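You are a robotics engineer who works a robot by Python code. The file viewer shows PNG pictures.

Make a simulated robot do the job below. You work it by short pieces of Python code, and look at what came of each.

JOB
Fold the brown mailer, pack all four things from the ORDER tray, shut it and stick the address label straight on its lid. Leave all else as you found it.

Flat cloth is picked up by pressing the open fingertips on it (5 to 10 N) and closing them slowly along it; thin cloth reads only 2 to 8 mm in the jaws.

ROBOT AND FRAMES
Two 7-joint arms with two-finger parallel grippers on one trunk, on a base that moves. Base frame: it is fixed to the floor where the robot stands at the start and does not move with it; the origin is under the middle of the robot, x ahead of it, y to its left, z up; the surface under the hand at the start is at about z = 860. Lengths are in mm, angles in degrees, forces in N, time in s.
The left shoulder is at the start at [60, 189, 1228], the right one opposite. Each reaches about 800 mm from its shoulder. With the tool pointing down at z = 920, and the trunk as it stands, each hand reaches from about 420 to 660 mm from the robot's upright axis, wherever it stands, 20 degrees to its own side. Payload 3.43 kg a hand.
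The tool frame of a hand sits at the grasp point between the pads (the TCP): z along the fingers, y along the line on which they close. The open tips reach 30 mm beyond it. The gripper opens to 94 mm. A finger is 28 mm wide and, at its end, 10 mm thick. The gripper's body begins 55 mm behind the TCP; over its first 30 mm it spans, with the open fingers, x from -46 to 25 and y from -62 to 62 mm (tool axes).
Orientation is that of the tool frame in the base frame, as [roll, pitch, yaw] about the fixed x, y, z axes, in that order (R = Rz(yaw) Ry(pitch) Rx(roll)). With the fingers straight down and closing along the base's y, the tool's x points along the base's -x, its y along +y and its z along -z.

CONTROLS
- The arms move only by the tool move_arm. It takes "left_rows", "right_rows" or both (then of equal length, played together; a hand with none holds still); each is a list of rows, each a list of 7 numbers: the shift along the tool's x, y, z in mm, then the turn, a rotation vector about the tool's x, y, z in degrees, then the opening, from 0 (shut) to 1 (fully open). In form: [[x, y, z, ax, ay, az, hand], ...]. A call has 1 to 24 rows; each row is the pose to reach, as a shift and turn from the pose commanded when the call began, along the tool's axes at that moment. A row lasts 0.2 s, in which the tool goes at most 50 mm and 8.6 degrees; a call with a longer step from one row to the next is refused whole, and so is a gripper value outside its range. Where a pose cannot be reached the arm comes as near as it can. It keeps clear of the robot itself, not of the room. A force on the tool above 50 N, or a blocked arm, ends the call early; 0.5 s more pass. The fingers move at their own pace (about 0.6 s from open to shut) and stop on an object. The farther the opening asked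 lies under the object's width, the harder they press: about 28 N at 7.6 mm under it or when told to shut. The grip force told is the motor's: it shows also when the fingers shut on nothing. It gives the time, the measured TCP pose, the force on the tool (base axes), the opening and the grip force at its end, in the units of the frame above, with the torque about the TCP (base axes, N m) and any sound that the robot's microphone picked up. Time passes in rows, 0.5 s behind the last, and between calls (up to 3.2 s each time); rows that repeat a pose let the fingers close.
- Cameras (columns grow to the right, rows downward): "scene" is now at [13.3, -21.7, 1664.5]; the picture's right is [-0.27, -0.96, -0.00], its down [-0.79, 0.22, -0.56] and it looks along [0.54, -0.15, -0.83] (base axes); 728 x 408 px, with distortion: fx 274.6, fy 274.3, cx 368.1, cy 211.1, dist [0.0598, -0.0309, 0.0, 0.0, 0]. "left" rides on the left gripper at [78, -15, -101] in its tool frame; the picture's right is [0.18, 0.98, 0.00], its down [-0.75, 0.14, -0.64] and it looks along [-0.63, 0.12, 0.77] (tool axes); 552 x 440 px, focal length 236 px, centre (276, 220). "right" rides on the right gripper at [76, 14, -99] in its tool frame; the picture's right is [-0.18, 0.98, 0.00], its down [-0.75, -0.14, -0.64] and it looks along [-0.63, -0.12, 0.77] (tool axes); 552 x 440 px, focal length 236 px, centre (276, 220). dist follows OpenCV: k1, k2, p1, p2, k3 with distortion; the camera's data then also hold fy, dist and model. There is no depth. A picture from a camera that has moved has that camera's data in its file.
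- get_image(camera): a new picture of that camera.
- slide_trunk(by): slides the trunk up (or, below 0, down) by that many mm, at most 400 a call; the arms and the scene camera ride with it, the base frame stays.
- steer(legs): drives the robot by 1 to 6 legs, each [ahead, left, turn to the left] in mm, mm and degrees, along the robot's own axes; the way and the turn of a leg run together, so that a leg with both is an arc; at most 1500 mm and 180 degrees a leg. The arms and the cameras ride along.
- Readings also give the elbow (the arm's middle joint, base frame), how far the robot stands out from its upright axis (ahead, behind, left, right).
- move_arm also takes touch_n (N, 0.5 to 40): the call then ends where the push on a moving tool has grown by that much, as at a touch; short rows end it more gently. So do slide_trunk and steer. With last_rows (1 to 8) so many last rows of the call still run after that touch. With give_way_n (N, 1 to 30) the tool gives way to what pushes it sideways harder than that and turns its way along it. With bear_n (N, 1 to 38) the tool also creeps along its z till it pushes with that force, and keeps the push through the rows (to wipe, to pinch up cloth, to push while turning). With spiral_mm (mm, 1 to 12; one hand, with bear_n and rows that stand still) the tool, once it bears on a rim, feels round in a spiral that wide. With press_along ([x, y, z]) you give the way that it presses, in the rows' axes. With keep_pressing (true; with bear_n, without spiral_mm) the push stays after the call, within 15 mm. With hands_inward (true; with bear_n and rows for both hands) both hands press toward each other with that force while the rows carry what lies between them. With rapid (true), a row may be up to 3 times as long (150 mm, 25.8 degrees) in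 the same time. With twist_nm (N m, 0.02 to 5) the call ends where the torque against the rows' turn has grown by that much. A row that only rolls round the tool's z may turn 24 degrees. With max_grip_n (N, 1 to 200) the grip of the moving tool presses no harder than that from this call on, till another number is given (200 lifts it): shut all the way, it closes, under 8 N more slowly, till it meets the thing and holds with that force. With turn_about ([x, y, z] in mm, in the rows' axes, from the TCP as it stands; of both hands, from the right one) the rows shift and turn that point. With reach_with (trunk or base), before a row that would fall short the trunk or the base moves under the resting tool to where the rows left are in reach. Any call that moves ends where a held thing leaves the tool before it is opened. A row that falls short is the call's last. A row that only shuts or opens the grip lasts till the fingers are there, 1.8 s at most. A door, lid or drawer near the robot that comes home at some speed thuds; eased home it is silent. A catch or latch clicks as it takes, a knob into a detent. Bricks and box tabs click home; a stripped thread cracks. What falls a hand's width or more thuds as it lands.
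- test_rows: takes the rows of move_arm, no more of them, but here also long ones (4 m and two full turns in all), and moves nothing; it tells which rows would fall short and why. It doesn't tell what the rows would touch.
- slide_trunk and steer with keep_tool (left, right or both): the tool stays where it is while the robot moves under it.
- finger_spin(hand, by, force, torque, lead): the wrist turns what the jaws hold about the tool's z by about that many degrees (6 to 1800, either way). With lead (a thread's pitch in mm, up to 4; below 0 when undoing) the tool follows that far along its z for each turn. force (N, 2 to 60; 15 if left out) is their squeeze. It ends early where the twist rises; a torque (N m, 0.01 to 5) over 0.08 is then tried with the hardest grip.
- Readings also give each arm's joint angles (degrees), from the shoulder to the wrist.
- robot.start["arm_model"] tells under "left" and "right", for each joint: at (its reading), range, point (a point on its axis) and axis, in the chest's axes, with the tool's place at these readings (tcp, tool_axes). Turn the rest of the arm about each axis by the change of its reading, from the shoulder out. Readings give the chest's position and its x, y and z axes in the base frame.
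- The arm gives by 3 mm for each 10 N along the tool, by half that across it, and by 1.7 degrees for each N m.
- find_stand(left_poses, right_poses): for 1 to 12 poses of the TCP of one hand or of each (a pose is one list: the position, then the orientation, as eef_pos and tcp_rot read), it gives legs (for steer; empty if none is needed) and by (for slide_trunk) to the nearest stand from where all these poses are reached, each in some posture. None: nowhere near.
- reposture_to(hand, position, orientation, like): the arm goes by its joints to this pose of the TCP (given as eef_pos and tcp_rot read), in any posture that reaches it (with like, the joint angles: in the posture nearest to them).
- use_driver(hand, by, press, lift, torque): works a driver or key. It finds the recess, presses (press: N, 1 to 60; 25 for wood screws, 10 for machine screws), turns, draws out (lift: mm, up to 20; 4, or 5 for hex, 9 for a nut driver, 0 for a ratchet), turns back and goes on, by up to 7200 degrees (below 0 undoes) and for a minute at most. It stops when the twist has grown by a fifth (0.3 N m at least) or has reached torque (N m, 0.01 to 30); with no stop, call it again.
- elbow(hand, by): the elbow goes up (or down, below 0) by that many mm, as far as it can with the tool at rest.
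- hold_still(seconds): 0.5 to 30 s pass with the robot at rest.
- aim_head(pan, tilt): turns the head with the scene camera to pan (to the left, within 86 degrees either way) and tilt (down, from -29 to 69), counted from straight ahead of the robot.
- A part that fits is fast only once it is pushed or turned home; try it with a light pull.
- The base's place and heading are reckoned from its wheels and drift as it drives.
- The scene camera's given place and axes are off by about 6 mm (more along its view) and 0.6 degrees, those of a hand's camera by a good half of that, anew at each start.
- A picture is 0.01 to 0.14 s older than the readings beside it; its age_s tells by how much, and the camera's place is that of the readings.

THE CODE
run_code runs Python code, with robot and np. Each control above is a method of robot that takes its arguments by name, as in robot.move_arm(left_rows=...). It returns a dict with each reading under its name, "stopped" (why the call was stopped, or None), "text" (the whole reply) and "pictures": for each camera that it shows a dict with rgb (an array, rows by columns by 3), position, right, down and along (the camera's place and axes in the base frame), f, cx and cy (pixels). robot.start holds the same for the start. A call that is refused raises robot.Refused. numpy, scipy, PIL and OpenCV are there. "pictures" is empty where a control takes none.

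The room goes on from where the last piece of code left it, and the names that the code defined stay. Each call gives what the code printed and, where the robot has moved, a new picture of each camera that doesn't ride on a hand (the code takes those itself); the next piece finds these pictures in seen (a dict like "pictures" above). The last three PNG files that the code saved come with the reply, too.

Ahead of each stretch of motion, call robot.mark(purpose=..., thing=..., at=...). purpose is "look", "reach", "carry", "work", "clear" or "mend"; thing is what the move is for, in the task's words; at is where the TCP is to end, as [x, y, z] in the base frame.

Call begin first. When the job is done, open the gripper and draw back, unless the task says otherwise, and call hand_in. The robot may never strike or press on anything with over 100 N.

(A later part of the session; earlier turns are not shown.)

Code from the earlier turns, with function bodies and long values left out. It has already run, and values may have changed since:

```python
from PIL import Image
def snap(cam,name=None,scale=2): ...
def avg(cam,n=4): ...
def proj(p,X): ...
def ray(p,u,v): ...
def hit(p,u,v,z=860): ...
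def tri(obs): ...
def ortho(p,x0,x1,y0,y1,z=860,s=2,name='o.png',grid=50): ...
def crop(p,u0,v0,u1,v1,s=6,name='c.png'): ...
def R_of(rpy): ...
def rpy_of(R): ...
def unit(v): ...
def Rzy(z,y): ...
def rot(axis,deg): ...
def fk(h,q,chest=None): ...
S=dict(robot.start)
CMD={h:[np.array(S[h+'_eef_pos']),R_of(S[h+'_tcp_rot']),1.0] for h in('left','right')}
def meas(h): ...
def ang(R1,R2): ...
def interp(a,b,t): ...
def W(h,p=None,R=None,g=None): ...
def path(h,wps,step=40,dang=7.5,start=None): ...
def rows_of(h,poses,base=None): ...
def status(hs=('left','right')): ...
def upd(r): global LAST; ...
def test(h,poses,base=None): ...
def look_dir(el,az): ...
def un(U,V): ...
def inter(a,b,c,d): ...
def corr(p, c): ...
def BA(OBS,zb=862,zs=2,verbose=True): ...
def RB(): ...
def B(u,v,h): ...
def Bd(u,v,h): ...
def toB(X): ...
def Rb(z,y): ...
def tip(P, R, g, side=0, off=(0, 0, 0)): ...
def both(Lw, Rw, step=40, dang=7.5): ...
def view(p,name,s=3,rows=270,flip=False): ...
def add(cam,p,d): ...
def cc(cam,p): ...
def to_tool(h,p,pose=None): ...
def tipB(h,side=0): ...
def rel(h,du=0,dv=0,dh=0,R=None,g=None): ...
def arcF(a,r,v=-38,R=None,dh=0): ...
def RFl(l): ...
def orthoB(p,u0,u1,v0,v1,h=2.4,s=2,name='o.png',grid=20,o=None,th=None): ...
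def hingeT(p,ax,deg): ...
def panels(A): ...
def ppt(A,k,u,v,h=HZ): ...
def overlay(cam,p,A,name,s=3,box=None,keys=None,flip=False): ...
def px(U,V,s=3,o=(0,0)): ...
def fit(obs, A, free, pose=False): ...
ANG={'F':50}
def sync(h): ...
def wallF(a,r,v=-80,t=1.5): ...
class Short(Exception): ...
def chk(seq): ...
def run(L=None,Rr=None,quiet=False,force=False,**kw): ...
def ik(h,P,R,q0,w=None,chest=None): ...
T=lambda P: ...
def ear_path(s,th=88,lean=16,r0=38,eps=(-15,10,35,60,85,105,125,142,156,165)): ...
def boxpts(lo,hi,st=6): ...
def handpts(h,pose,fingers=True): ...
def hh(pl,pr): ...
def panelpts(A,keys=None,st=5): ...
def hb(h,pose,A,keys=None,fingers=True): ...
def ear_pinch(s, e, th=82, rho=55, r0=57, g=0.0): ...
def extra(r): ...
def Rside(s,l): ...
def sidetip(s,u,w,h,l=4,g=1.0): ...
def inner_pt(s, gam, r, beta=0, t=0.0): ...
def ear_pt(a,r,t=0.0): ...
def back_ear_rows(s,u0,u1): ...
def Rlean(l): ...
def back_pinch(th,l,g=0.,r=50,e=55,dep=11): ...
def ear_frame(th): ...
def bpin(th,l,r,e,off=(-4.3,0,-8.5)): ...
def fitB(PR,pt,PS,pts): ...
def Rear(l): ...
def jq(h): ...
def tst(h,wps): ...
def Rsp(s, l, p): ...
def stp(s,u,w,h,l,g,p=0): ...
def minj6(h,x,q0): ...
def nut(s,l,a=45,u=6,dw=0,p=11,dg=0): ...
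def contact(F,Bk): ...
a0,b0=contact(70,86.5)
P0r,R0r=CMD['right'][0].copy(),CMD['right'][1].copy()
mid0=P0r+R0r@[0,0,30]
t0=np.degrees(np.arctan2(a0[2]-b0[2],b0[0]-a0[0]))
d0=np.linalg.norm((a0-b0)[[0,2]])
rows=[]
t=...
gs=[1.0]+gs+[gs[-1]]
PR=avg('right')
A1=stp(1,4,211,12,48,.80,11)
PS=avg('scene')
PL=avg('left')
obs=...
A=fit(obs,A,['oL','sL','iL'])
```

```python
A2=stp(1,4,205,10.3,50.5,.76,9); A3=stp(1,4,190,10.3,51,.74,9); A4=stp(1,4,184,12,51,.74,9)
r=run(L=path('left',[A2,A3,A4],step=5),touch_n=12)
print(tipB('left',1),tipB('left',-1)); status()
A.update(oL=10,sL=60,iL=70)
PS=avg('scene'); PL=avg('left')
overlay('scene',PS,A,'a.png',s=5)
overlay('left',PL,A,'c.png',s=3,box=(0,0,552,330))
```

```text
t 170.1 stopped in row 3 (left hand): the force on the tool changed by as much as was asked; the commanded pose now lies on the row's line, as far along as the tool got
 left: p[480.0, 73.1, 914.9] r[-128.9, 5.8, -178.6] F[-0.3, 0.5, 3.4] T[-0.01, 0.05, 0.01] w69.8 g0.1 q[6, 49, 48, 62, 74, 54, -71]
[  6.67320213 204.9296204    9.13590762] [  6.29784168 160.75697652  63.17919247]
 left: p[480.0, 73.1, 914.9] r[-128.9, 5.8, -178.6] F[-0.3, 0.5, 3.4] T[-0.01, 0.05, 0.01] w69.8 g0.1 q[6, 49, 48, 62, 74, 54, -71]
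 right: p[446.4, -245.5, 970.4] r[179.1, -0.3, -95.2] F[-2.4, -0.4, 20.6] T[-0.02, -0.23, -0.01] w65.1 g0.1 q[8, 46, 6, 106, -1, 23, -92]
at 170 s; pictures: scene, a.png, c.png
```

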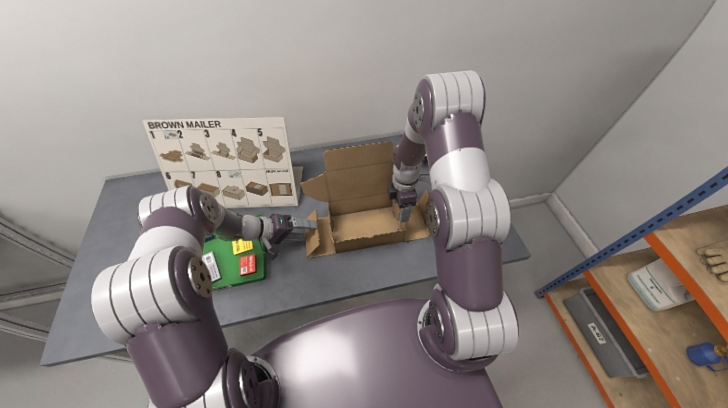

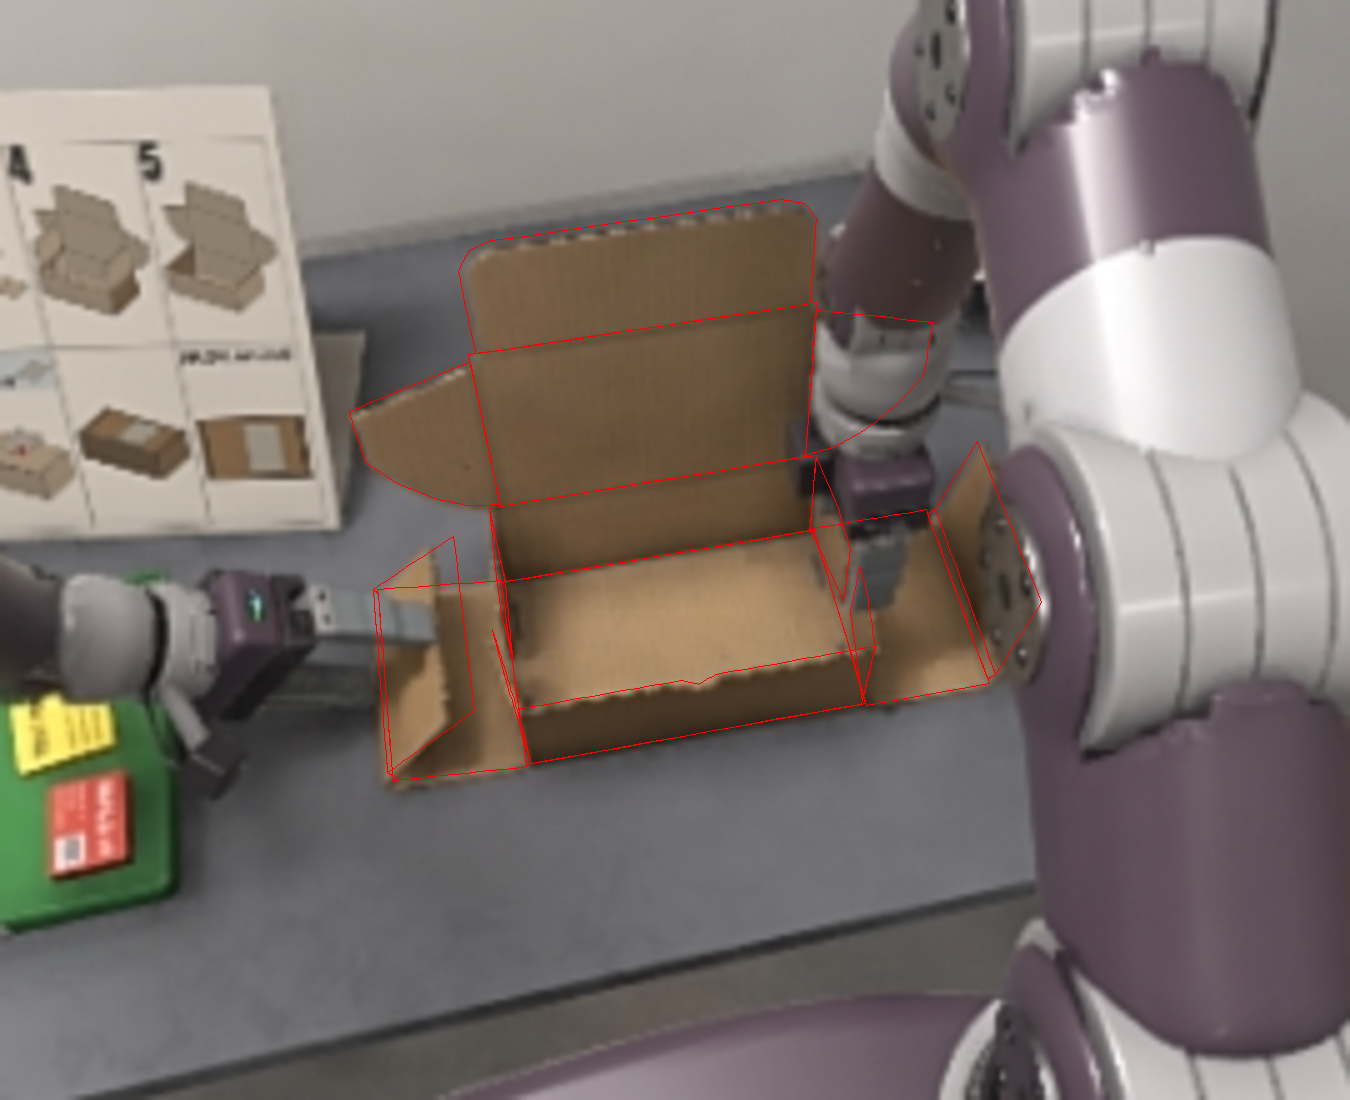

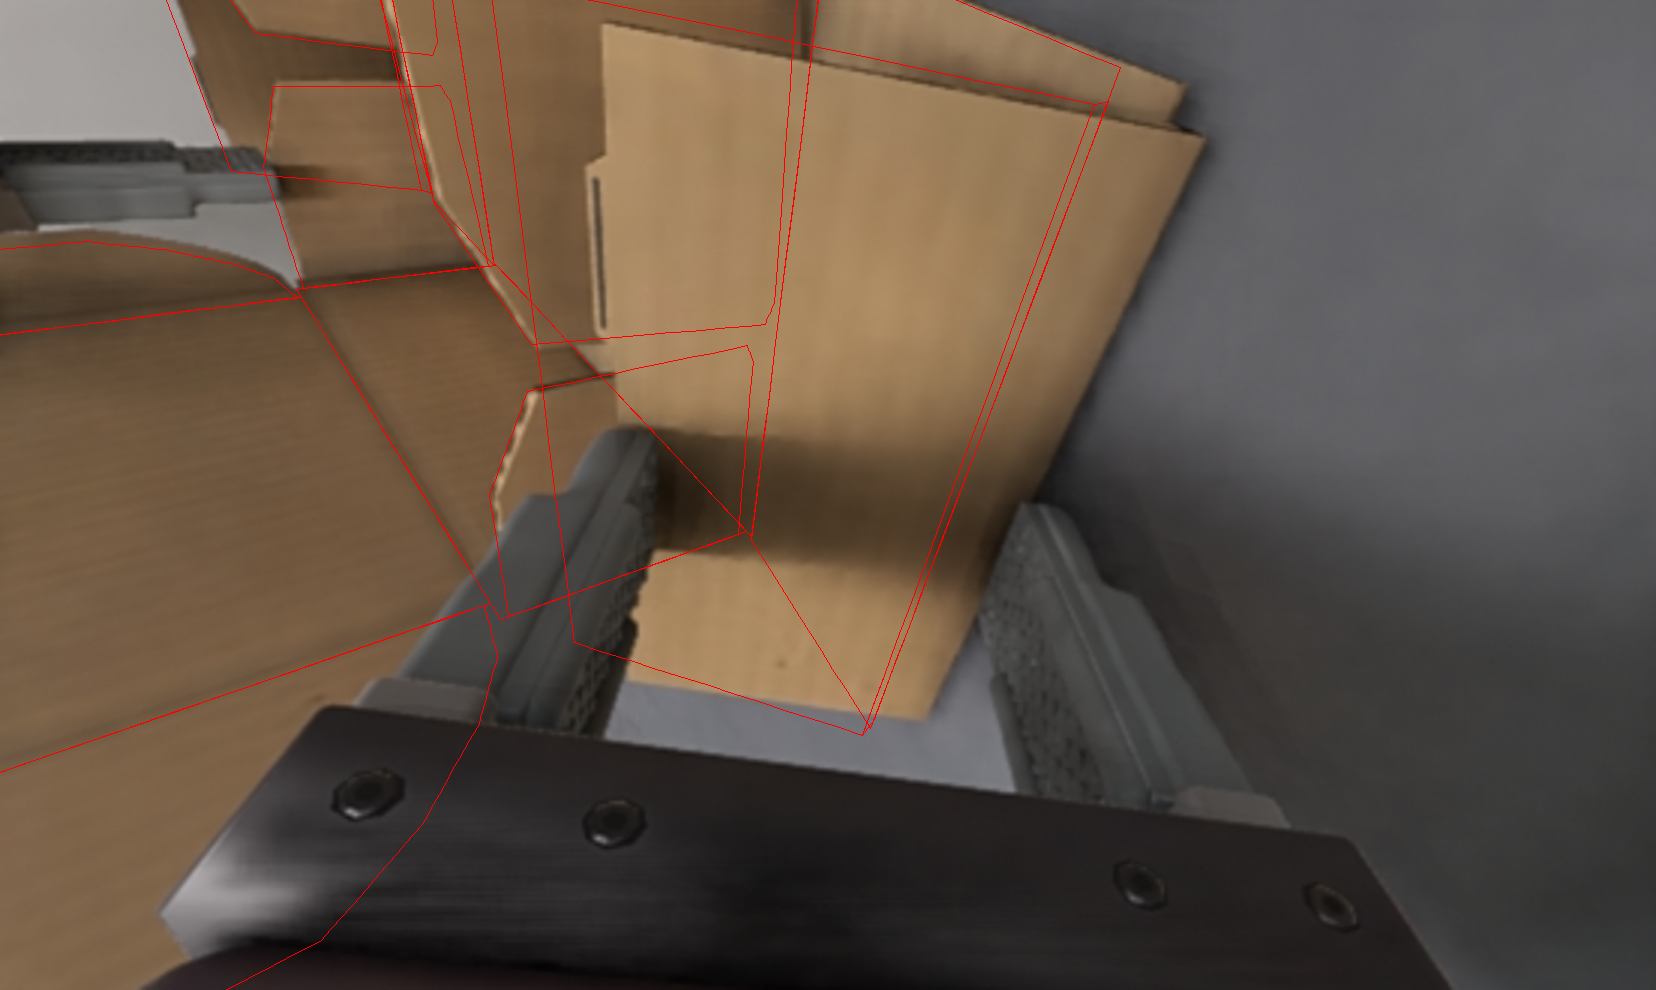

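```python
def ctp(s,u,w,h,l,g,p=9): return tip(B(u,s*w,h),Rsp(s,l,p),g,s,off=(14,0,0))   # robot-side corner of the outer pad's tip edge
def corner(h,s):
    P,R=meas(h); return toB(P+R@np.array([14,s*S[h+'_gripper_width']/2,30]))
print(corner('left',1))
gs=[.80,.87,.94,1.,1.,1.]; gl=[.745,.745,.81,.87,.94,1.]
rows=[]
for g,g2,w in zip(gs,gl,(205,206,206.5,207,207,207)):
    x=ctp(1,-5,w,10.8,49.5,g); x[2]=g2; rows.append(x)
robot.mark(purpose='work',thing='mailer: raise the left side wall by its fold',at=list(map(float,rows[-1][0])))
r=run(L=rows); print(corner('left',1))
r=run(L=path('left',[ctp(1,-5,197,10.8,49.5,1.)],step=2),touch_n=5); print(corner('left',1))
A=dict(ANG); A.update(oL=0)
PL=avg('left'); overlay('left',PL,A,'c.png',s=3,box=(0,0,552,330))
```

```text
[ -7.16137085 203.31624973   7.72111946]
 left: p[480.9, 66.6, 927.3] r[-130.0, 5.7, -178.0] F[0.0, 1.1, 0.3] T[0.0, 0.04, -0.04] w93.9 g0.2 q[5, 46, 48, 64, 74, 53, -69]
[ -5.90309893 205.49674561  10.93328548]
  t 173.2 stopped in row 5 (left hand): the force on the tool changed by as much as was asked; the commanded pose now lies on the row's line, as far along as the tool got
 left: p[481.9, 62.6, 926.0] r[-130.7, 5.9, -178.1] F[0.4, 2.0, -0.8] T[0.1, -0.05, -0.03] w93.8 g0.7 q[4, 46, 48, 64, 75, 52, -69]
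[ -4.42844102 202.28094882   9.73342982]
at 173 s; pictures: scene, c.png
```

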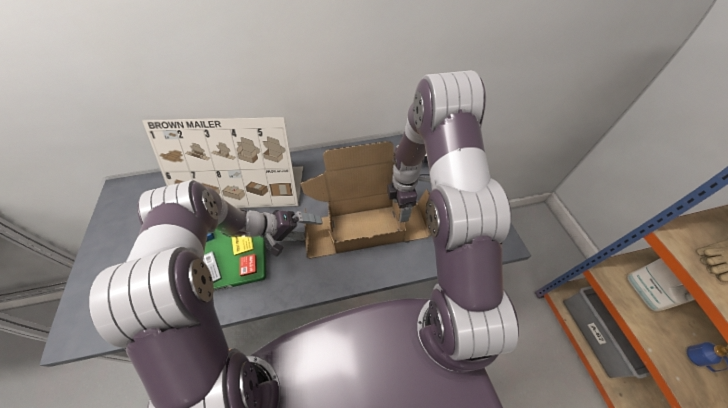

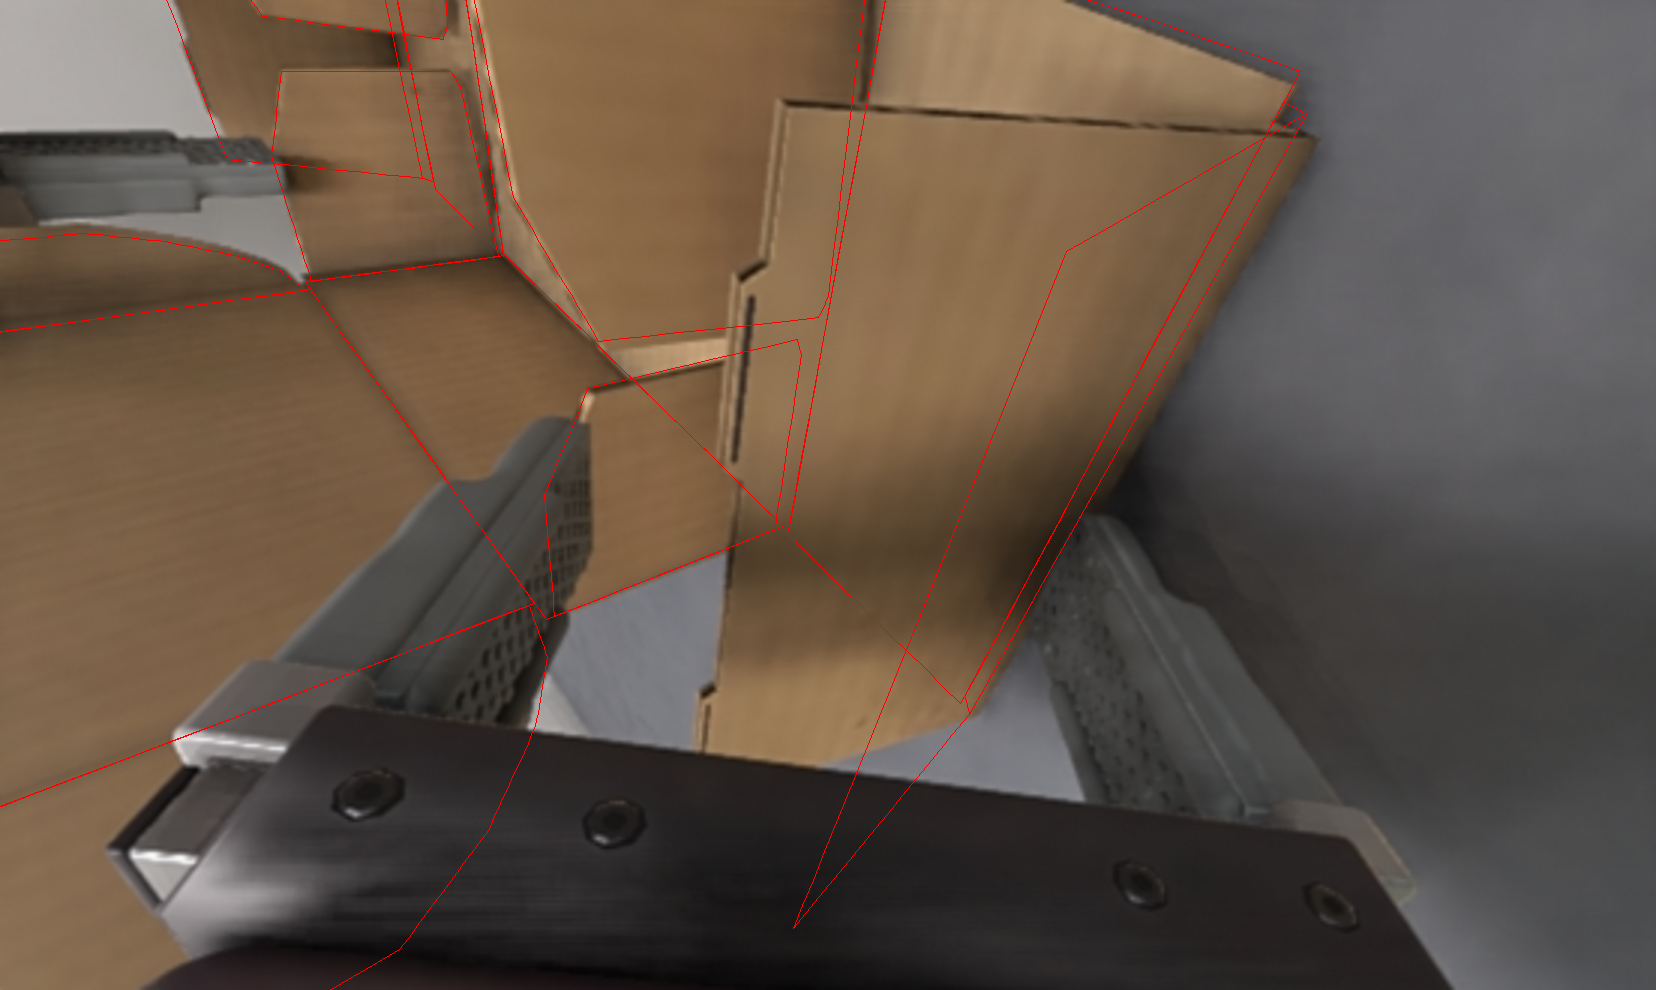

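```python
obs=[('left',PL,'oL',(-72.5,196.3,2.4),px(1296,84)),('left',PL,'iL',(-69,202.5,0),px(1320,139)),('left',PL,'iL',(69,202.5,0),px(978,712)),('left',PL,'iL',(-65,283.2,0),px(786,108))]
A.update(sL=40,iL=60)
A=fit(obs,A,['oL','sL','iL'])
for k,f in(('oL',(0,196.3,0)),('sL',(0,202.5,0)),('iL',(0,202.5,0)),('iL',(0,283.2,0))): print(k,ppt(A,k,*f).round(1))
im=Image.fromarray(PL['rgb'][130:250,320:420]).resize((1000,1200),Image.BICUBIC); im=im.point(lambda x:min(255,int(255*(x/160)**0.8))); im.save('c.png')
im=Image.fromarray(PL['rgb'][10:70,400:460]).resize((900,900),Image.BICUBIC); im=im.point(lambda x:min(255,int(255*(x/180)**0.8))); im.save('b.png')
P,R=meas('left'); q=cc('left',PL)
print([ (proj(q,P+R@[x,47,30])-[320,130]+.5)*10 for x in (14,-14)])
```

```text
{'oL': 0.5, 'sL': 18.9, 'iL': 80.6} pose [ 459.3 -131.7  860. ] -5.25 res [-0.5 -4.5  0.2 -6.7 -0.9  2.1  1.1 -1.6]
oL [  0.  196.3   0.8]
sL [  0.  202.5   2.9]
iL [  0.  203.3   4.3]
iL [  0.  189.2  83.7]
[array([397.73499891, 401.6942741 ]), array([229.33191723, 773.65515412])]
at 173 s; pictures: c.png, b.png
```

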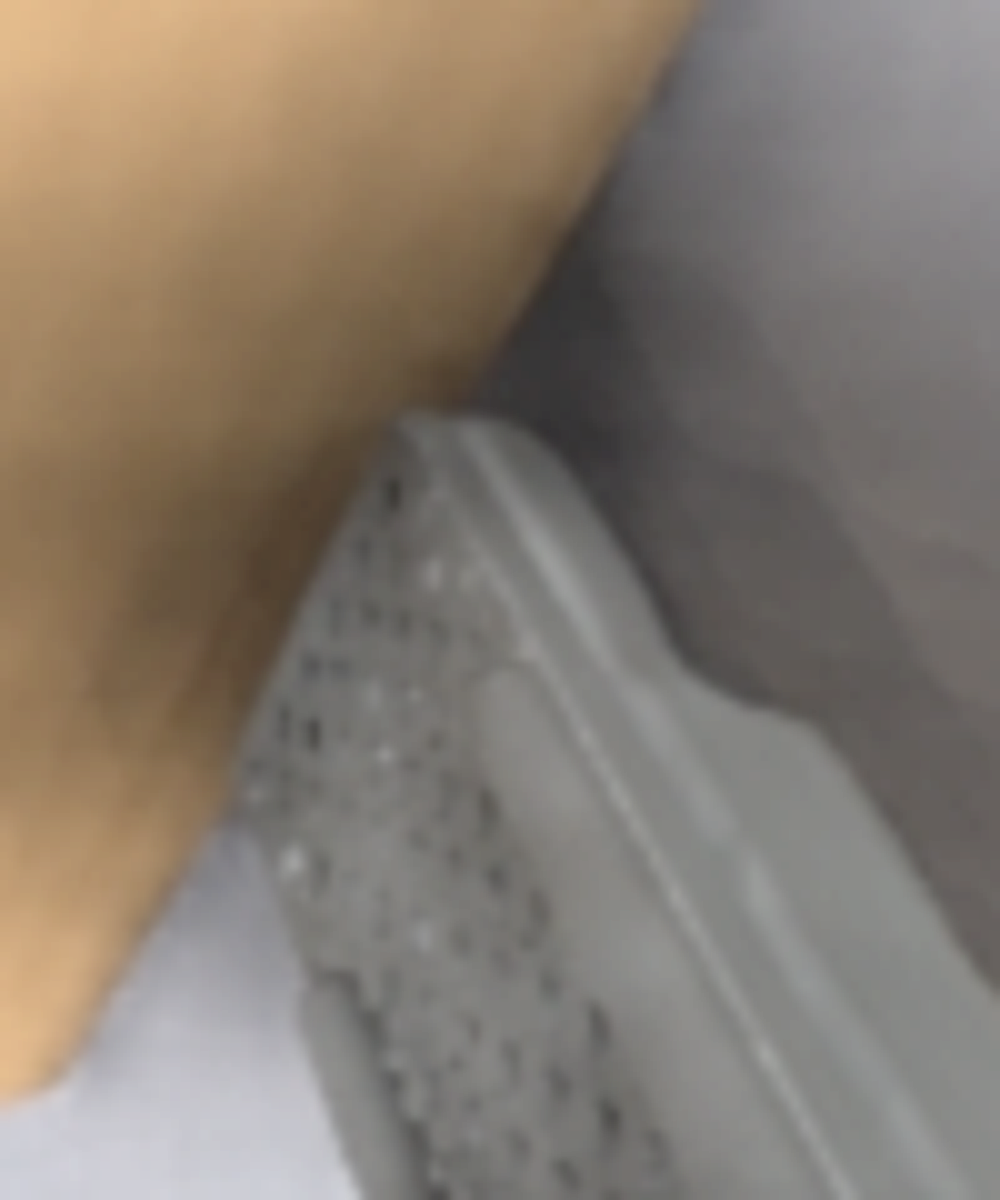

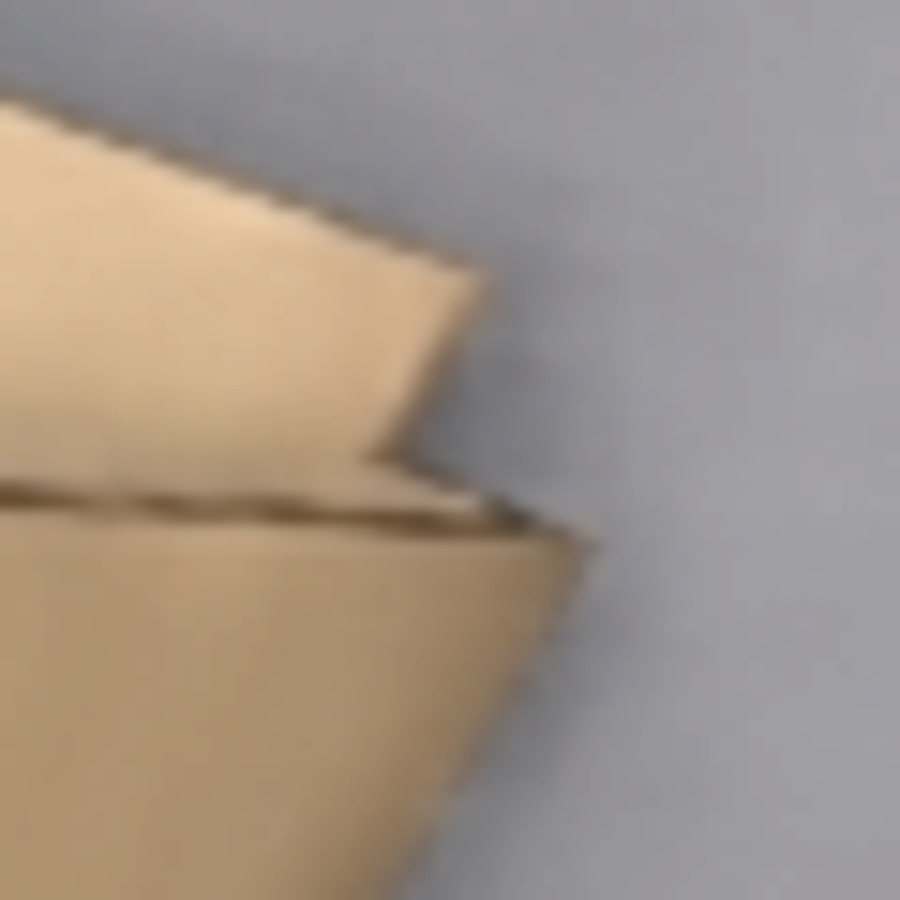

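```python
def arcp(s,phi,rad,l,g=1.,u=-5,dh=0.8,p=9):
    return ctp(s,u,112.5+rad*np.cos(np.radians(phi)),1.2+rad*np.sin(np.radians(phi))+dh,l,g,p)
rows=[ctp(1,-5,204.5,9.5,46.5,1.),ctp(1,-5,204.5,7.8,43.5,1.),ctp(1,-5,202,7.6,43.5,1.),ctp(1,-5,199.6,7.8,43.5,1.)]
for phi,l in((5.5,43.5),(8,43.5),(12,44),(17,45),(23,46),(30,47),(37,48),(44,49)): rows.append(arcp(1,phi,87.5,l))
print([round(float(hb('left',x,ANG,['lid','dL','B','eFL','eBL','F'])),1) for x in rows])
r=run(L=rows); print(corner('left',1)); status(['right'])
A=dict(ANG); A.update(oL=40,sL=35,iL=60)
PL=avg('left'); overlay('left',PL,A,'c.png',s=3,box=(0,0,552,330))
PS=avg('scene'); overlay('scene',PS,A,'a.png',s=5)
```

```text
[21.4, 15.0, 13.3, 11.7, 13.6, 16.0, 20.3, 26.7, 34.0, 38.7, 39.0, 39.2]
 left: p[478.3, 35.9, 980.0] r[-130.4, 5.6, -178.7] F[-0.4, -0.2, -0.6] T[0.05, -0.01, 0.01] w94.0 g0.0 q[0, 36, 48, 70, 75, 52, -65]
[ -5.75398857 175.20444883  63.66156076]
 right: p[446.6, -245.7, 970.3] r[179.0, -0.2, -95.4] F[-3.5, 0.0, 21.7] T[0.0, -0.27, 0.01] w65.1 g0.0 q[8, 46, 6, 106, -1, 23, -92]
at 176 s; pictures: scene, c.png, a.png
```

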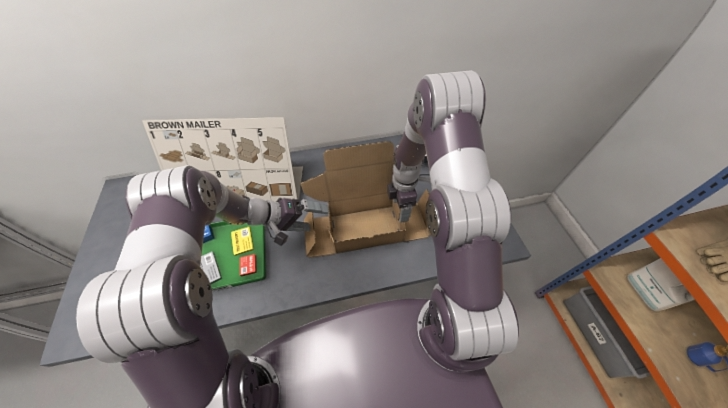

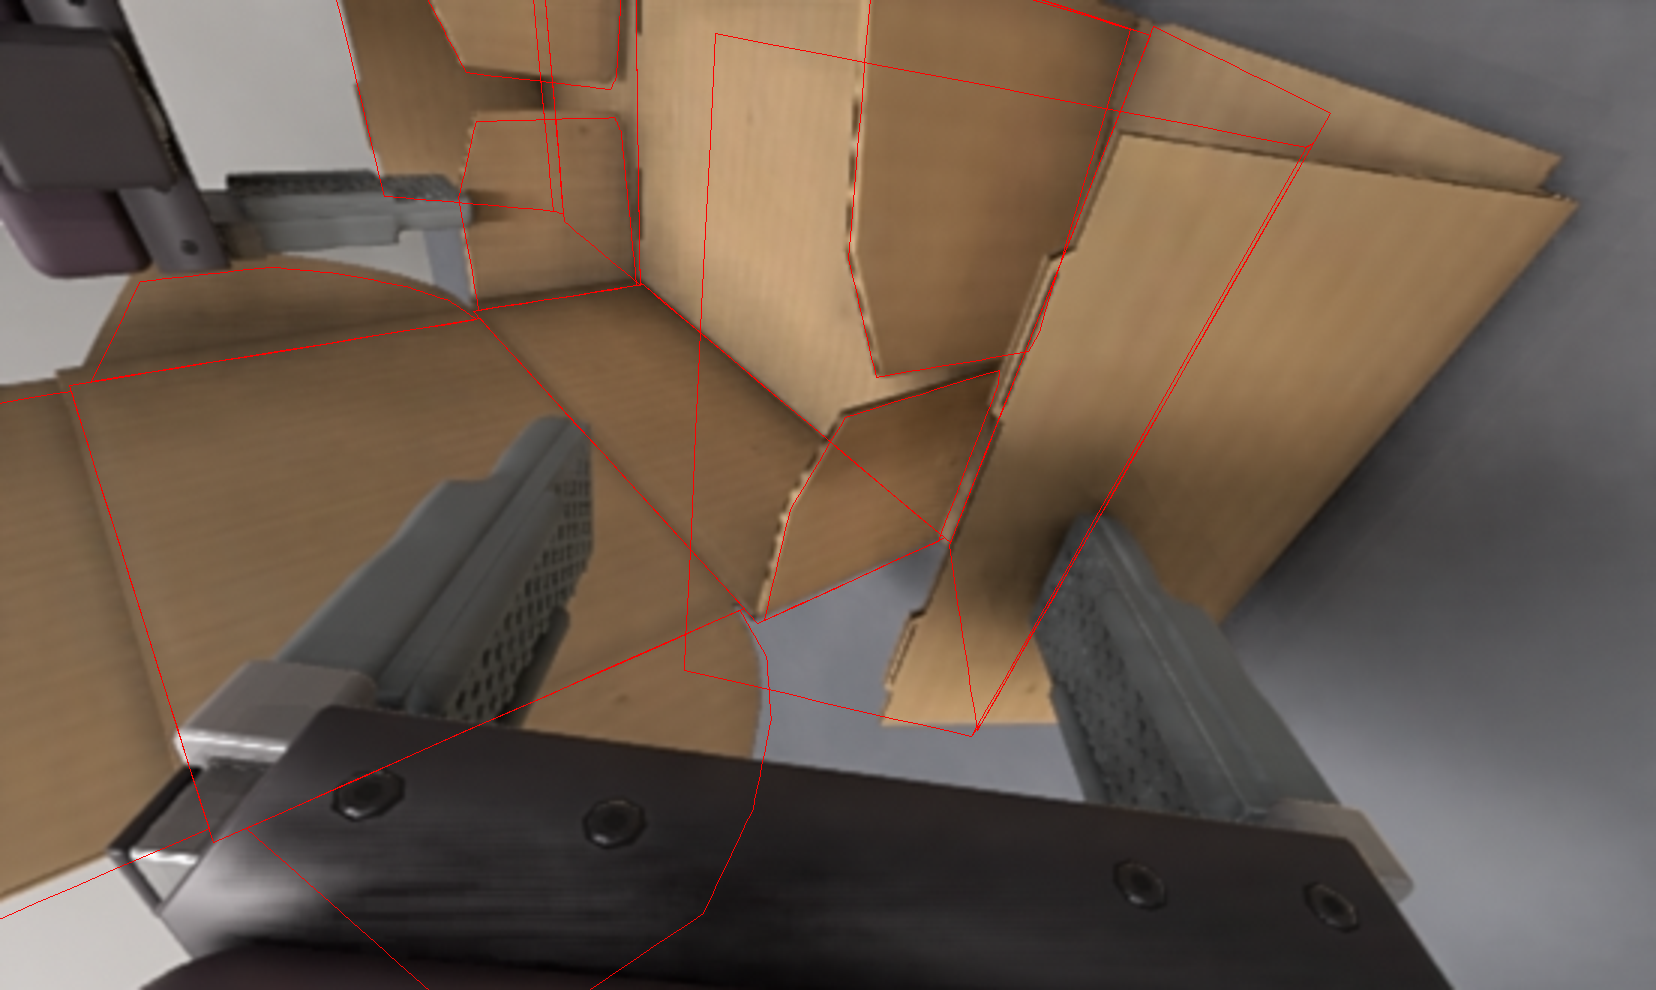

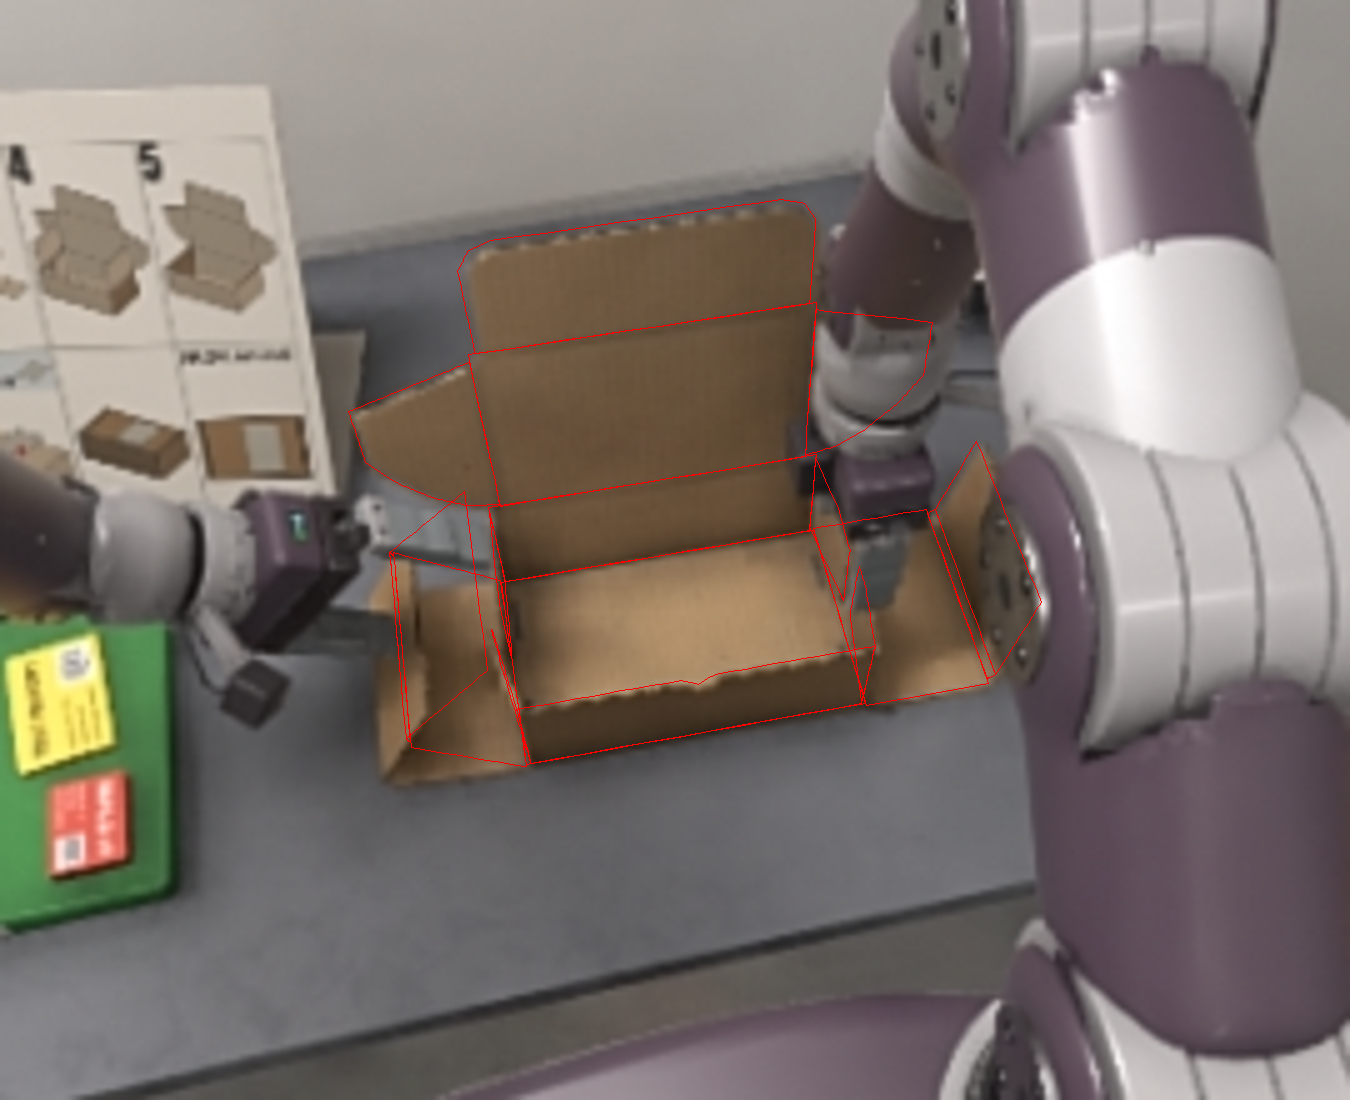

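```python
P0r,R0r=CMD['right'][0].copy(),CMD['right'][1].copy()
rows=[];gs=[]
for e in np.linspace(83,121,6)[1:]:
    dv=37*(np.cos(np.radians(83))-np.cos(np.radians(e))); dw=2*37*(np.sin(np.radians(83))-np.sin(np.radians(e)))
    rows.append([P0r+Bd(0,dv,0),R0r,None]); gs.append((66.3+dw)/94)
print(np.round(np.array(gs)*94,1))
g0=CMD['right'][2]; gl=[g0,g0,g0,g0,gs[3],gs[4],gs[4]]
rows+= [list(rows[-1]),list(rows[-1])]
for x,g in zip(rows,gl): x[2]=g
print(hh(CMD['left'],rows[-1]))
robot.mark(purpose='mend',thing='mailer: hold it down further inside so that it cannot tip',at=list(map(float,rows[-1][0])))
r=run(Rr=rows,bear_n=26,keep_pressing=True)
print(tipB('right',1),tipB('right',-1))
ANG.update(eFR=121,eBR=121,B=88); A=dict(ANG); A.update(oL=3,sL=25,iL=89)
PR=avg('right'); PL=avg('left')
overlay('right',PR,A,'b.png',s=3,box=(0,0,552,330))
overlay('left',PL,A,'c.png',s=3,box=(0,0,552,330))
```

```text
[65.8 66.5 68.5 71.8 76.3]
153.64815287547796
 right: p[450.5, -222.5, 970.6] r[179.4, 0.0, -95.6] F[-4.1, -2.3, 26.2] T[-0.08, -0.43, -0.06] w75.4 g0.0 q[5, 46, 6, 106, 0, 23, -90]
[-38.4407066  -91.01533139  80.99643118] [ 36.95376622 -91.47363664  80.20685866]
at 178 s; pictures: scene, b.png, c.png
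```

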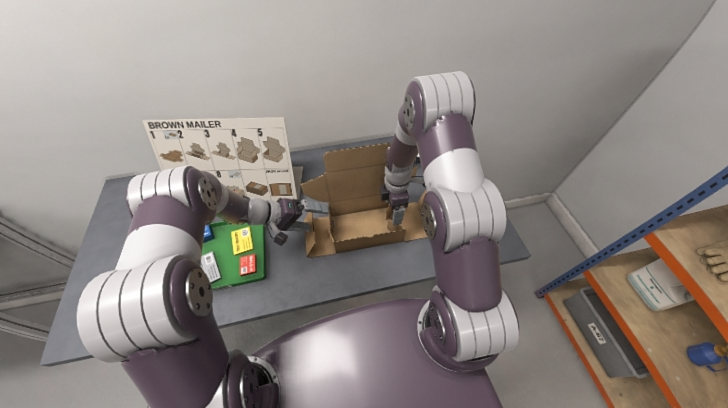

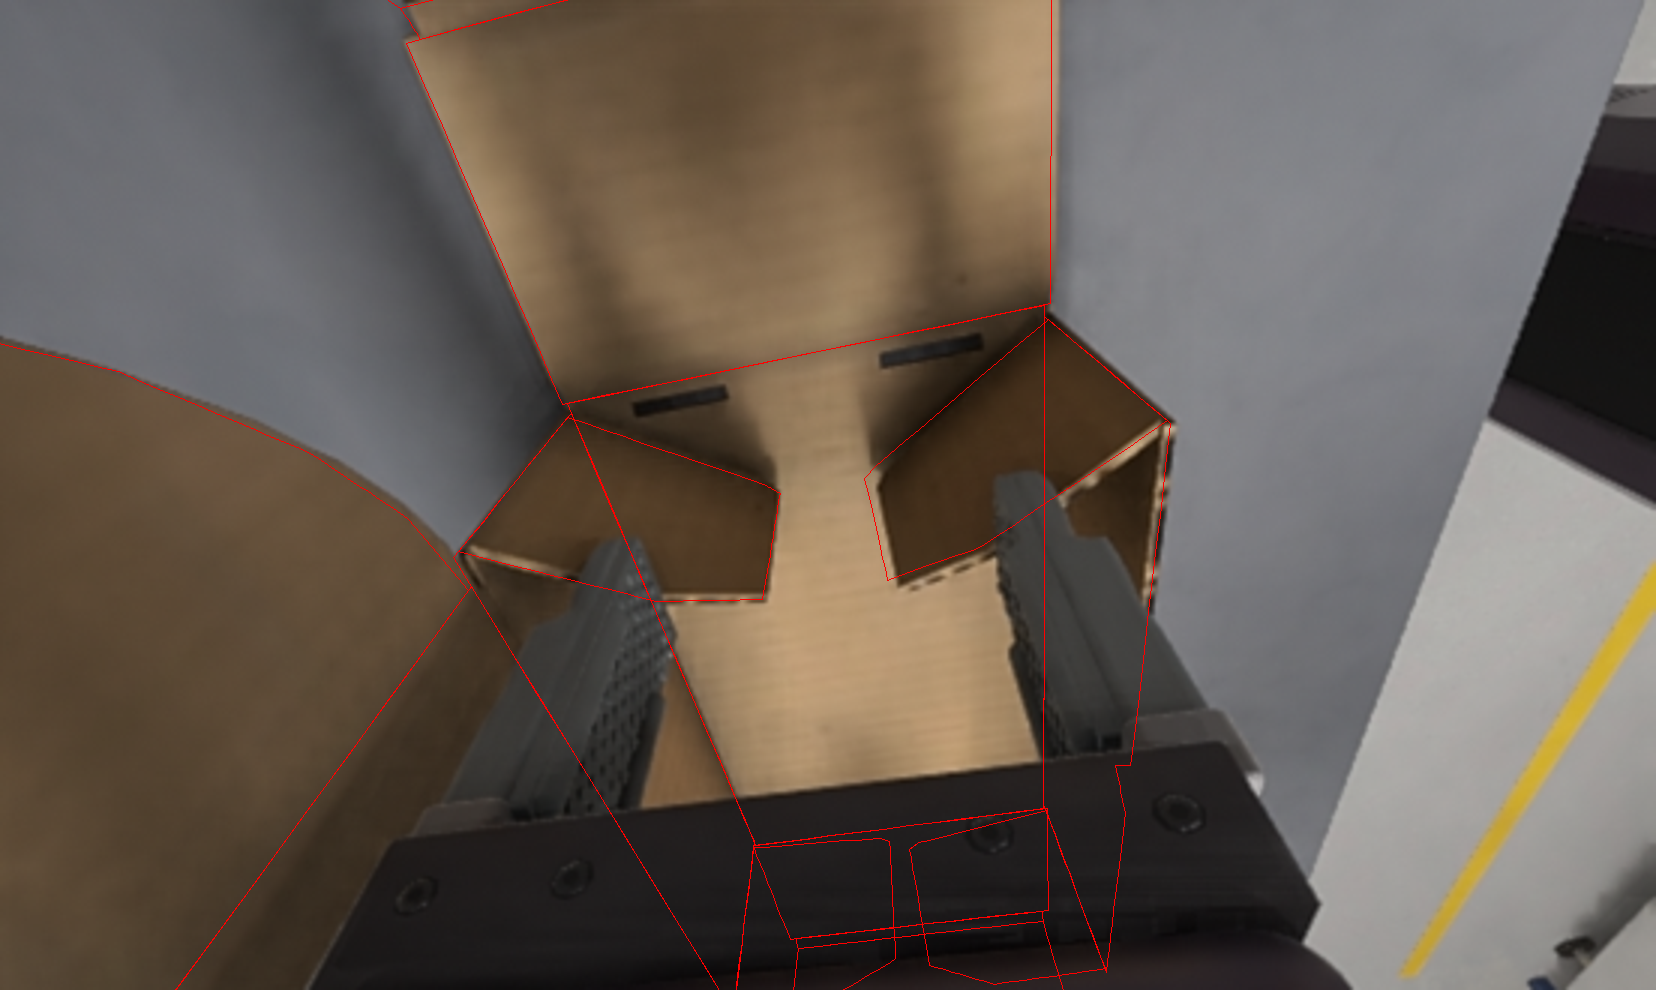

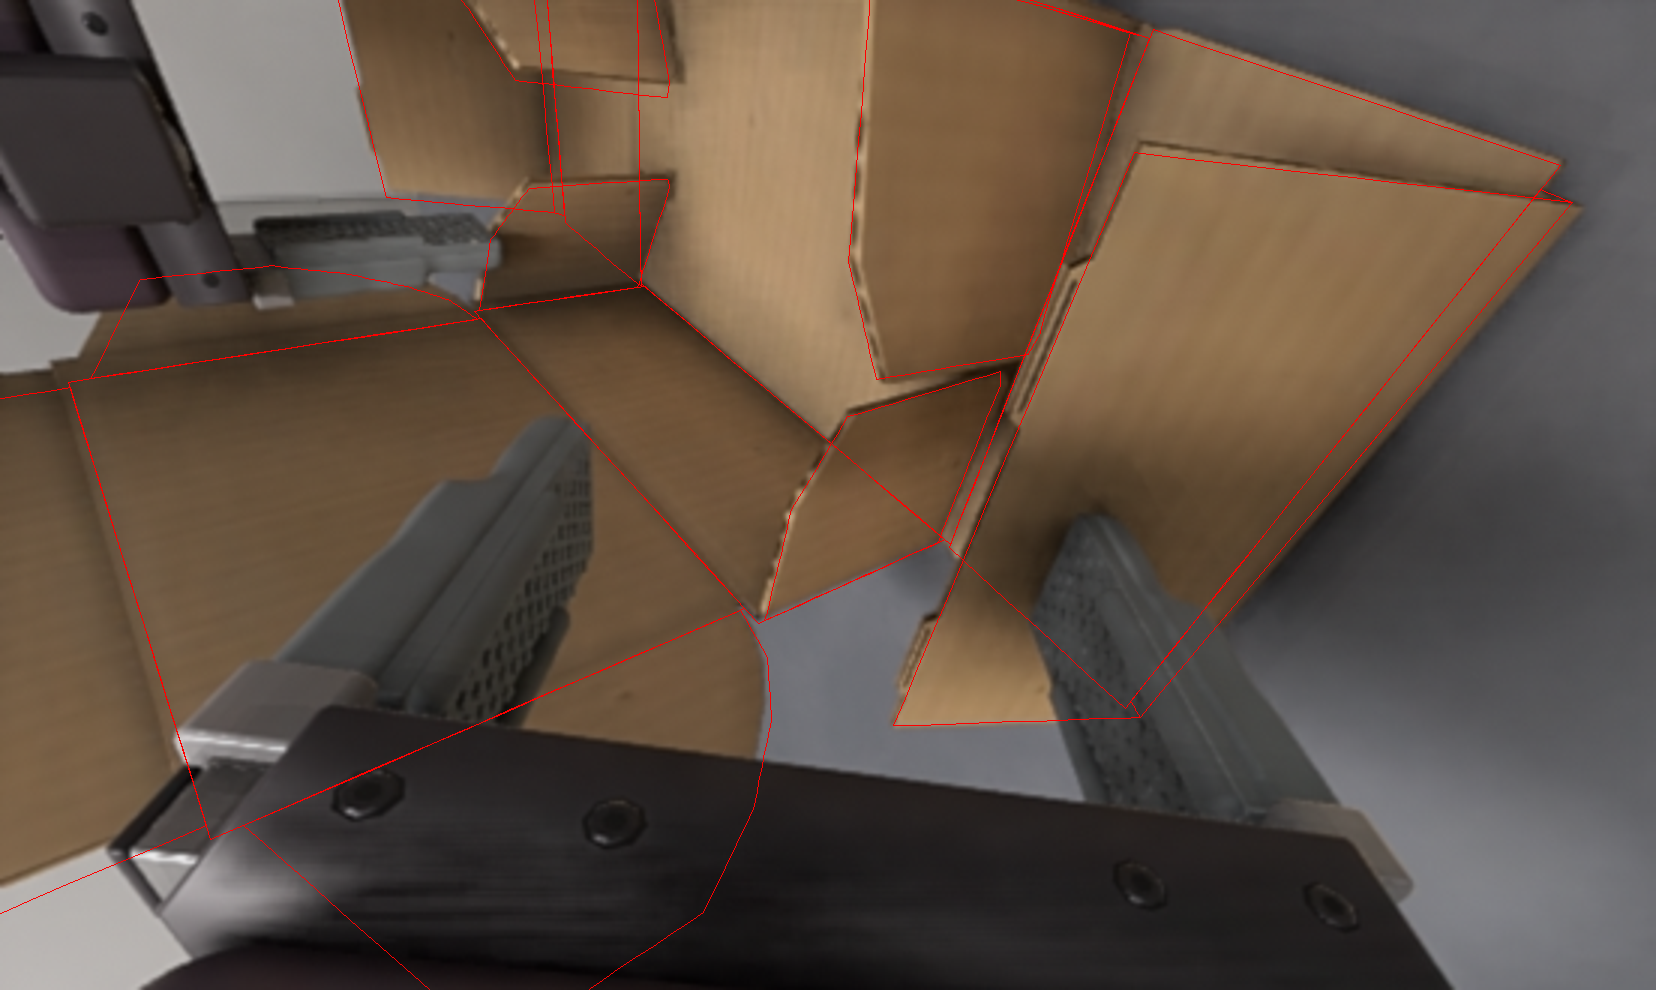

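```python
def ipin(s,beta,delta,r=40,g=0.,u=2,p=4,dr=0):
    n='L' if s>0 else 'R'; gam=delta-beta
    q=ppt({'o'+n:beta,'s'+n:.3*gam,'i'+n:.7*gam},'i'+n,0,s*(202.5+r))
    q=q-dr*np.array([0,s*np.cos(np.radians(beta)),np.sin(np.radians(beta))])
    return tip(B(u,q[1],q[2]),Rsp(s,90-delta,p),g)
I1=stp(1,4,193,55,25,.58,7); I2=ipin(1,1,90,41,.22); I3=ipin(1,1,94,40,0.)
rows1=path('left',[I1,I2,I3],step=30)+[I3,I3]
lift=[ipin(1,b,94+6*b/58,40,0.,dr=.6) for b in (5,10,16,23,30,37,44,51,58)]
print([round(float(hb('left',x,ANG,['lid','dL','B','eFL','eBL','F'])),1) for x in rows1+lift],round(hh(lift[-1],CMD['right'])))
q=jq('left')
for x in rows1[::2]+lift[::2]:
    q,e=ik('left',x[0],x[1],q); print(np.round(q),round(e,2))
print(chk({'left':rows1+lift}))
```

```text
[37.1, 32.5, 23.8, 18.5, 26.1, 35.5, 34.6, 33.7, 33.5, 33.5, 33.5, 33.8, 33.9, 34.3, 34.5, 34.8, 35.1, 35.4, 35.6, 35.8] 102
[ -1.  35.  47.  72.  72.  46. -62.] 0.0
[ -5.  34.  44.  75.  63.  35. -54.] 0.0
[-10.  37.  37.  80.  46.  25. -37.] 0.01
[-14.  40.  32.  82.  15.  22.  -4.] 0.02
[-19.  41.  33.  77. -11.  26.  24.] 0.01
[-19.  41.  33.  77. -11.  26.  24.] 0.0
[-19.  41.  33.  77. -12.  27.  25.] 0.0
[-21.  39.  32.  78. -14.  29.  27.] 0.0
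[-23.  37.  31.  78. -15.  33.  30.] 0.0
[-25.  36.  30.  78. -16.  36.  33.] 0.0
[-28.  36.  29.  76. -17.  40.  35.] 0.0
every row is in reach
at 178 s; pictures: scene
```

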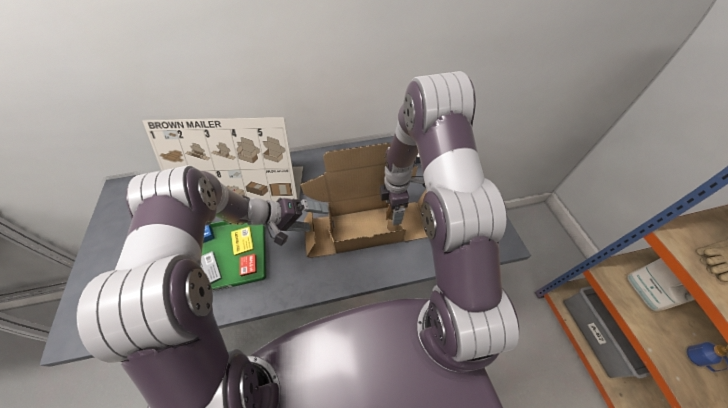

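```python
robot.mark(purpose='mend',thing='mailer: pinch the left inner wall',at=list(map(float,I3[0])))
r=run(L=rows1)
if 1<S['left_gripper_width']<5 and not r['stopped']:
    robot.mark(purpose='work',thing='mailer: lift and crease the left side wall',at=list(map(float,lift[-1][0])))
    r=run(L=lift); status(['right'])
A=dict(ANG); A.update(oL=58,sL=13,iL=29)
PL=avg('left'); overlay('left',PL,A,'c.png',s=3,box=(0,0,552,330))
PS=avg('scene'); overlay('scene',PS,A,'a.png',s=5)
```

```text
left off by [-1.7 -2.6  3.3] mm, 0.6 deg
 left: p[475.3, 61.9, 938.7] r[176.6, 4.2, 174.5] F[-1.7, 0.3, 4.7] T[0.07, 0.14, 0.06] w6.9 g27.9 q[-19, 45, 24, 85, -11, 23, 23]
at 180 s; pictures: scene, c.png, a.png
```

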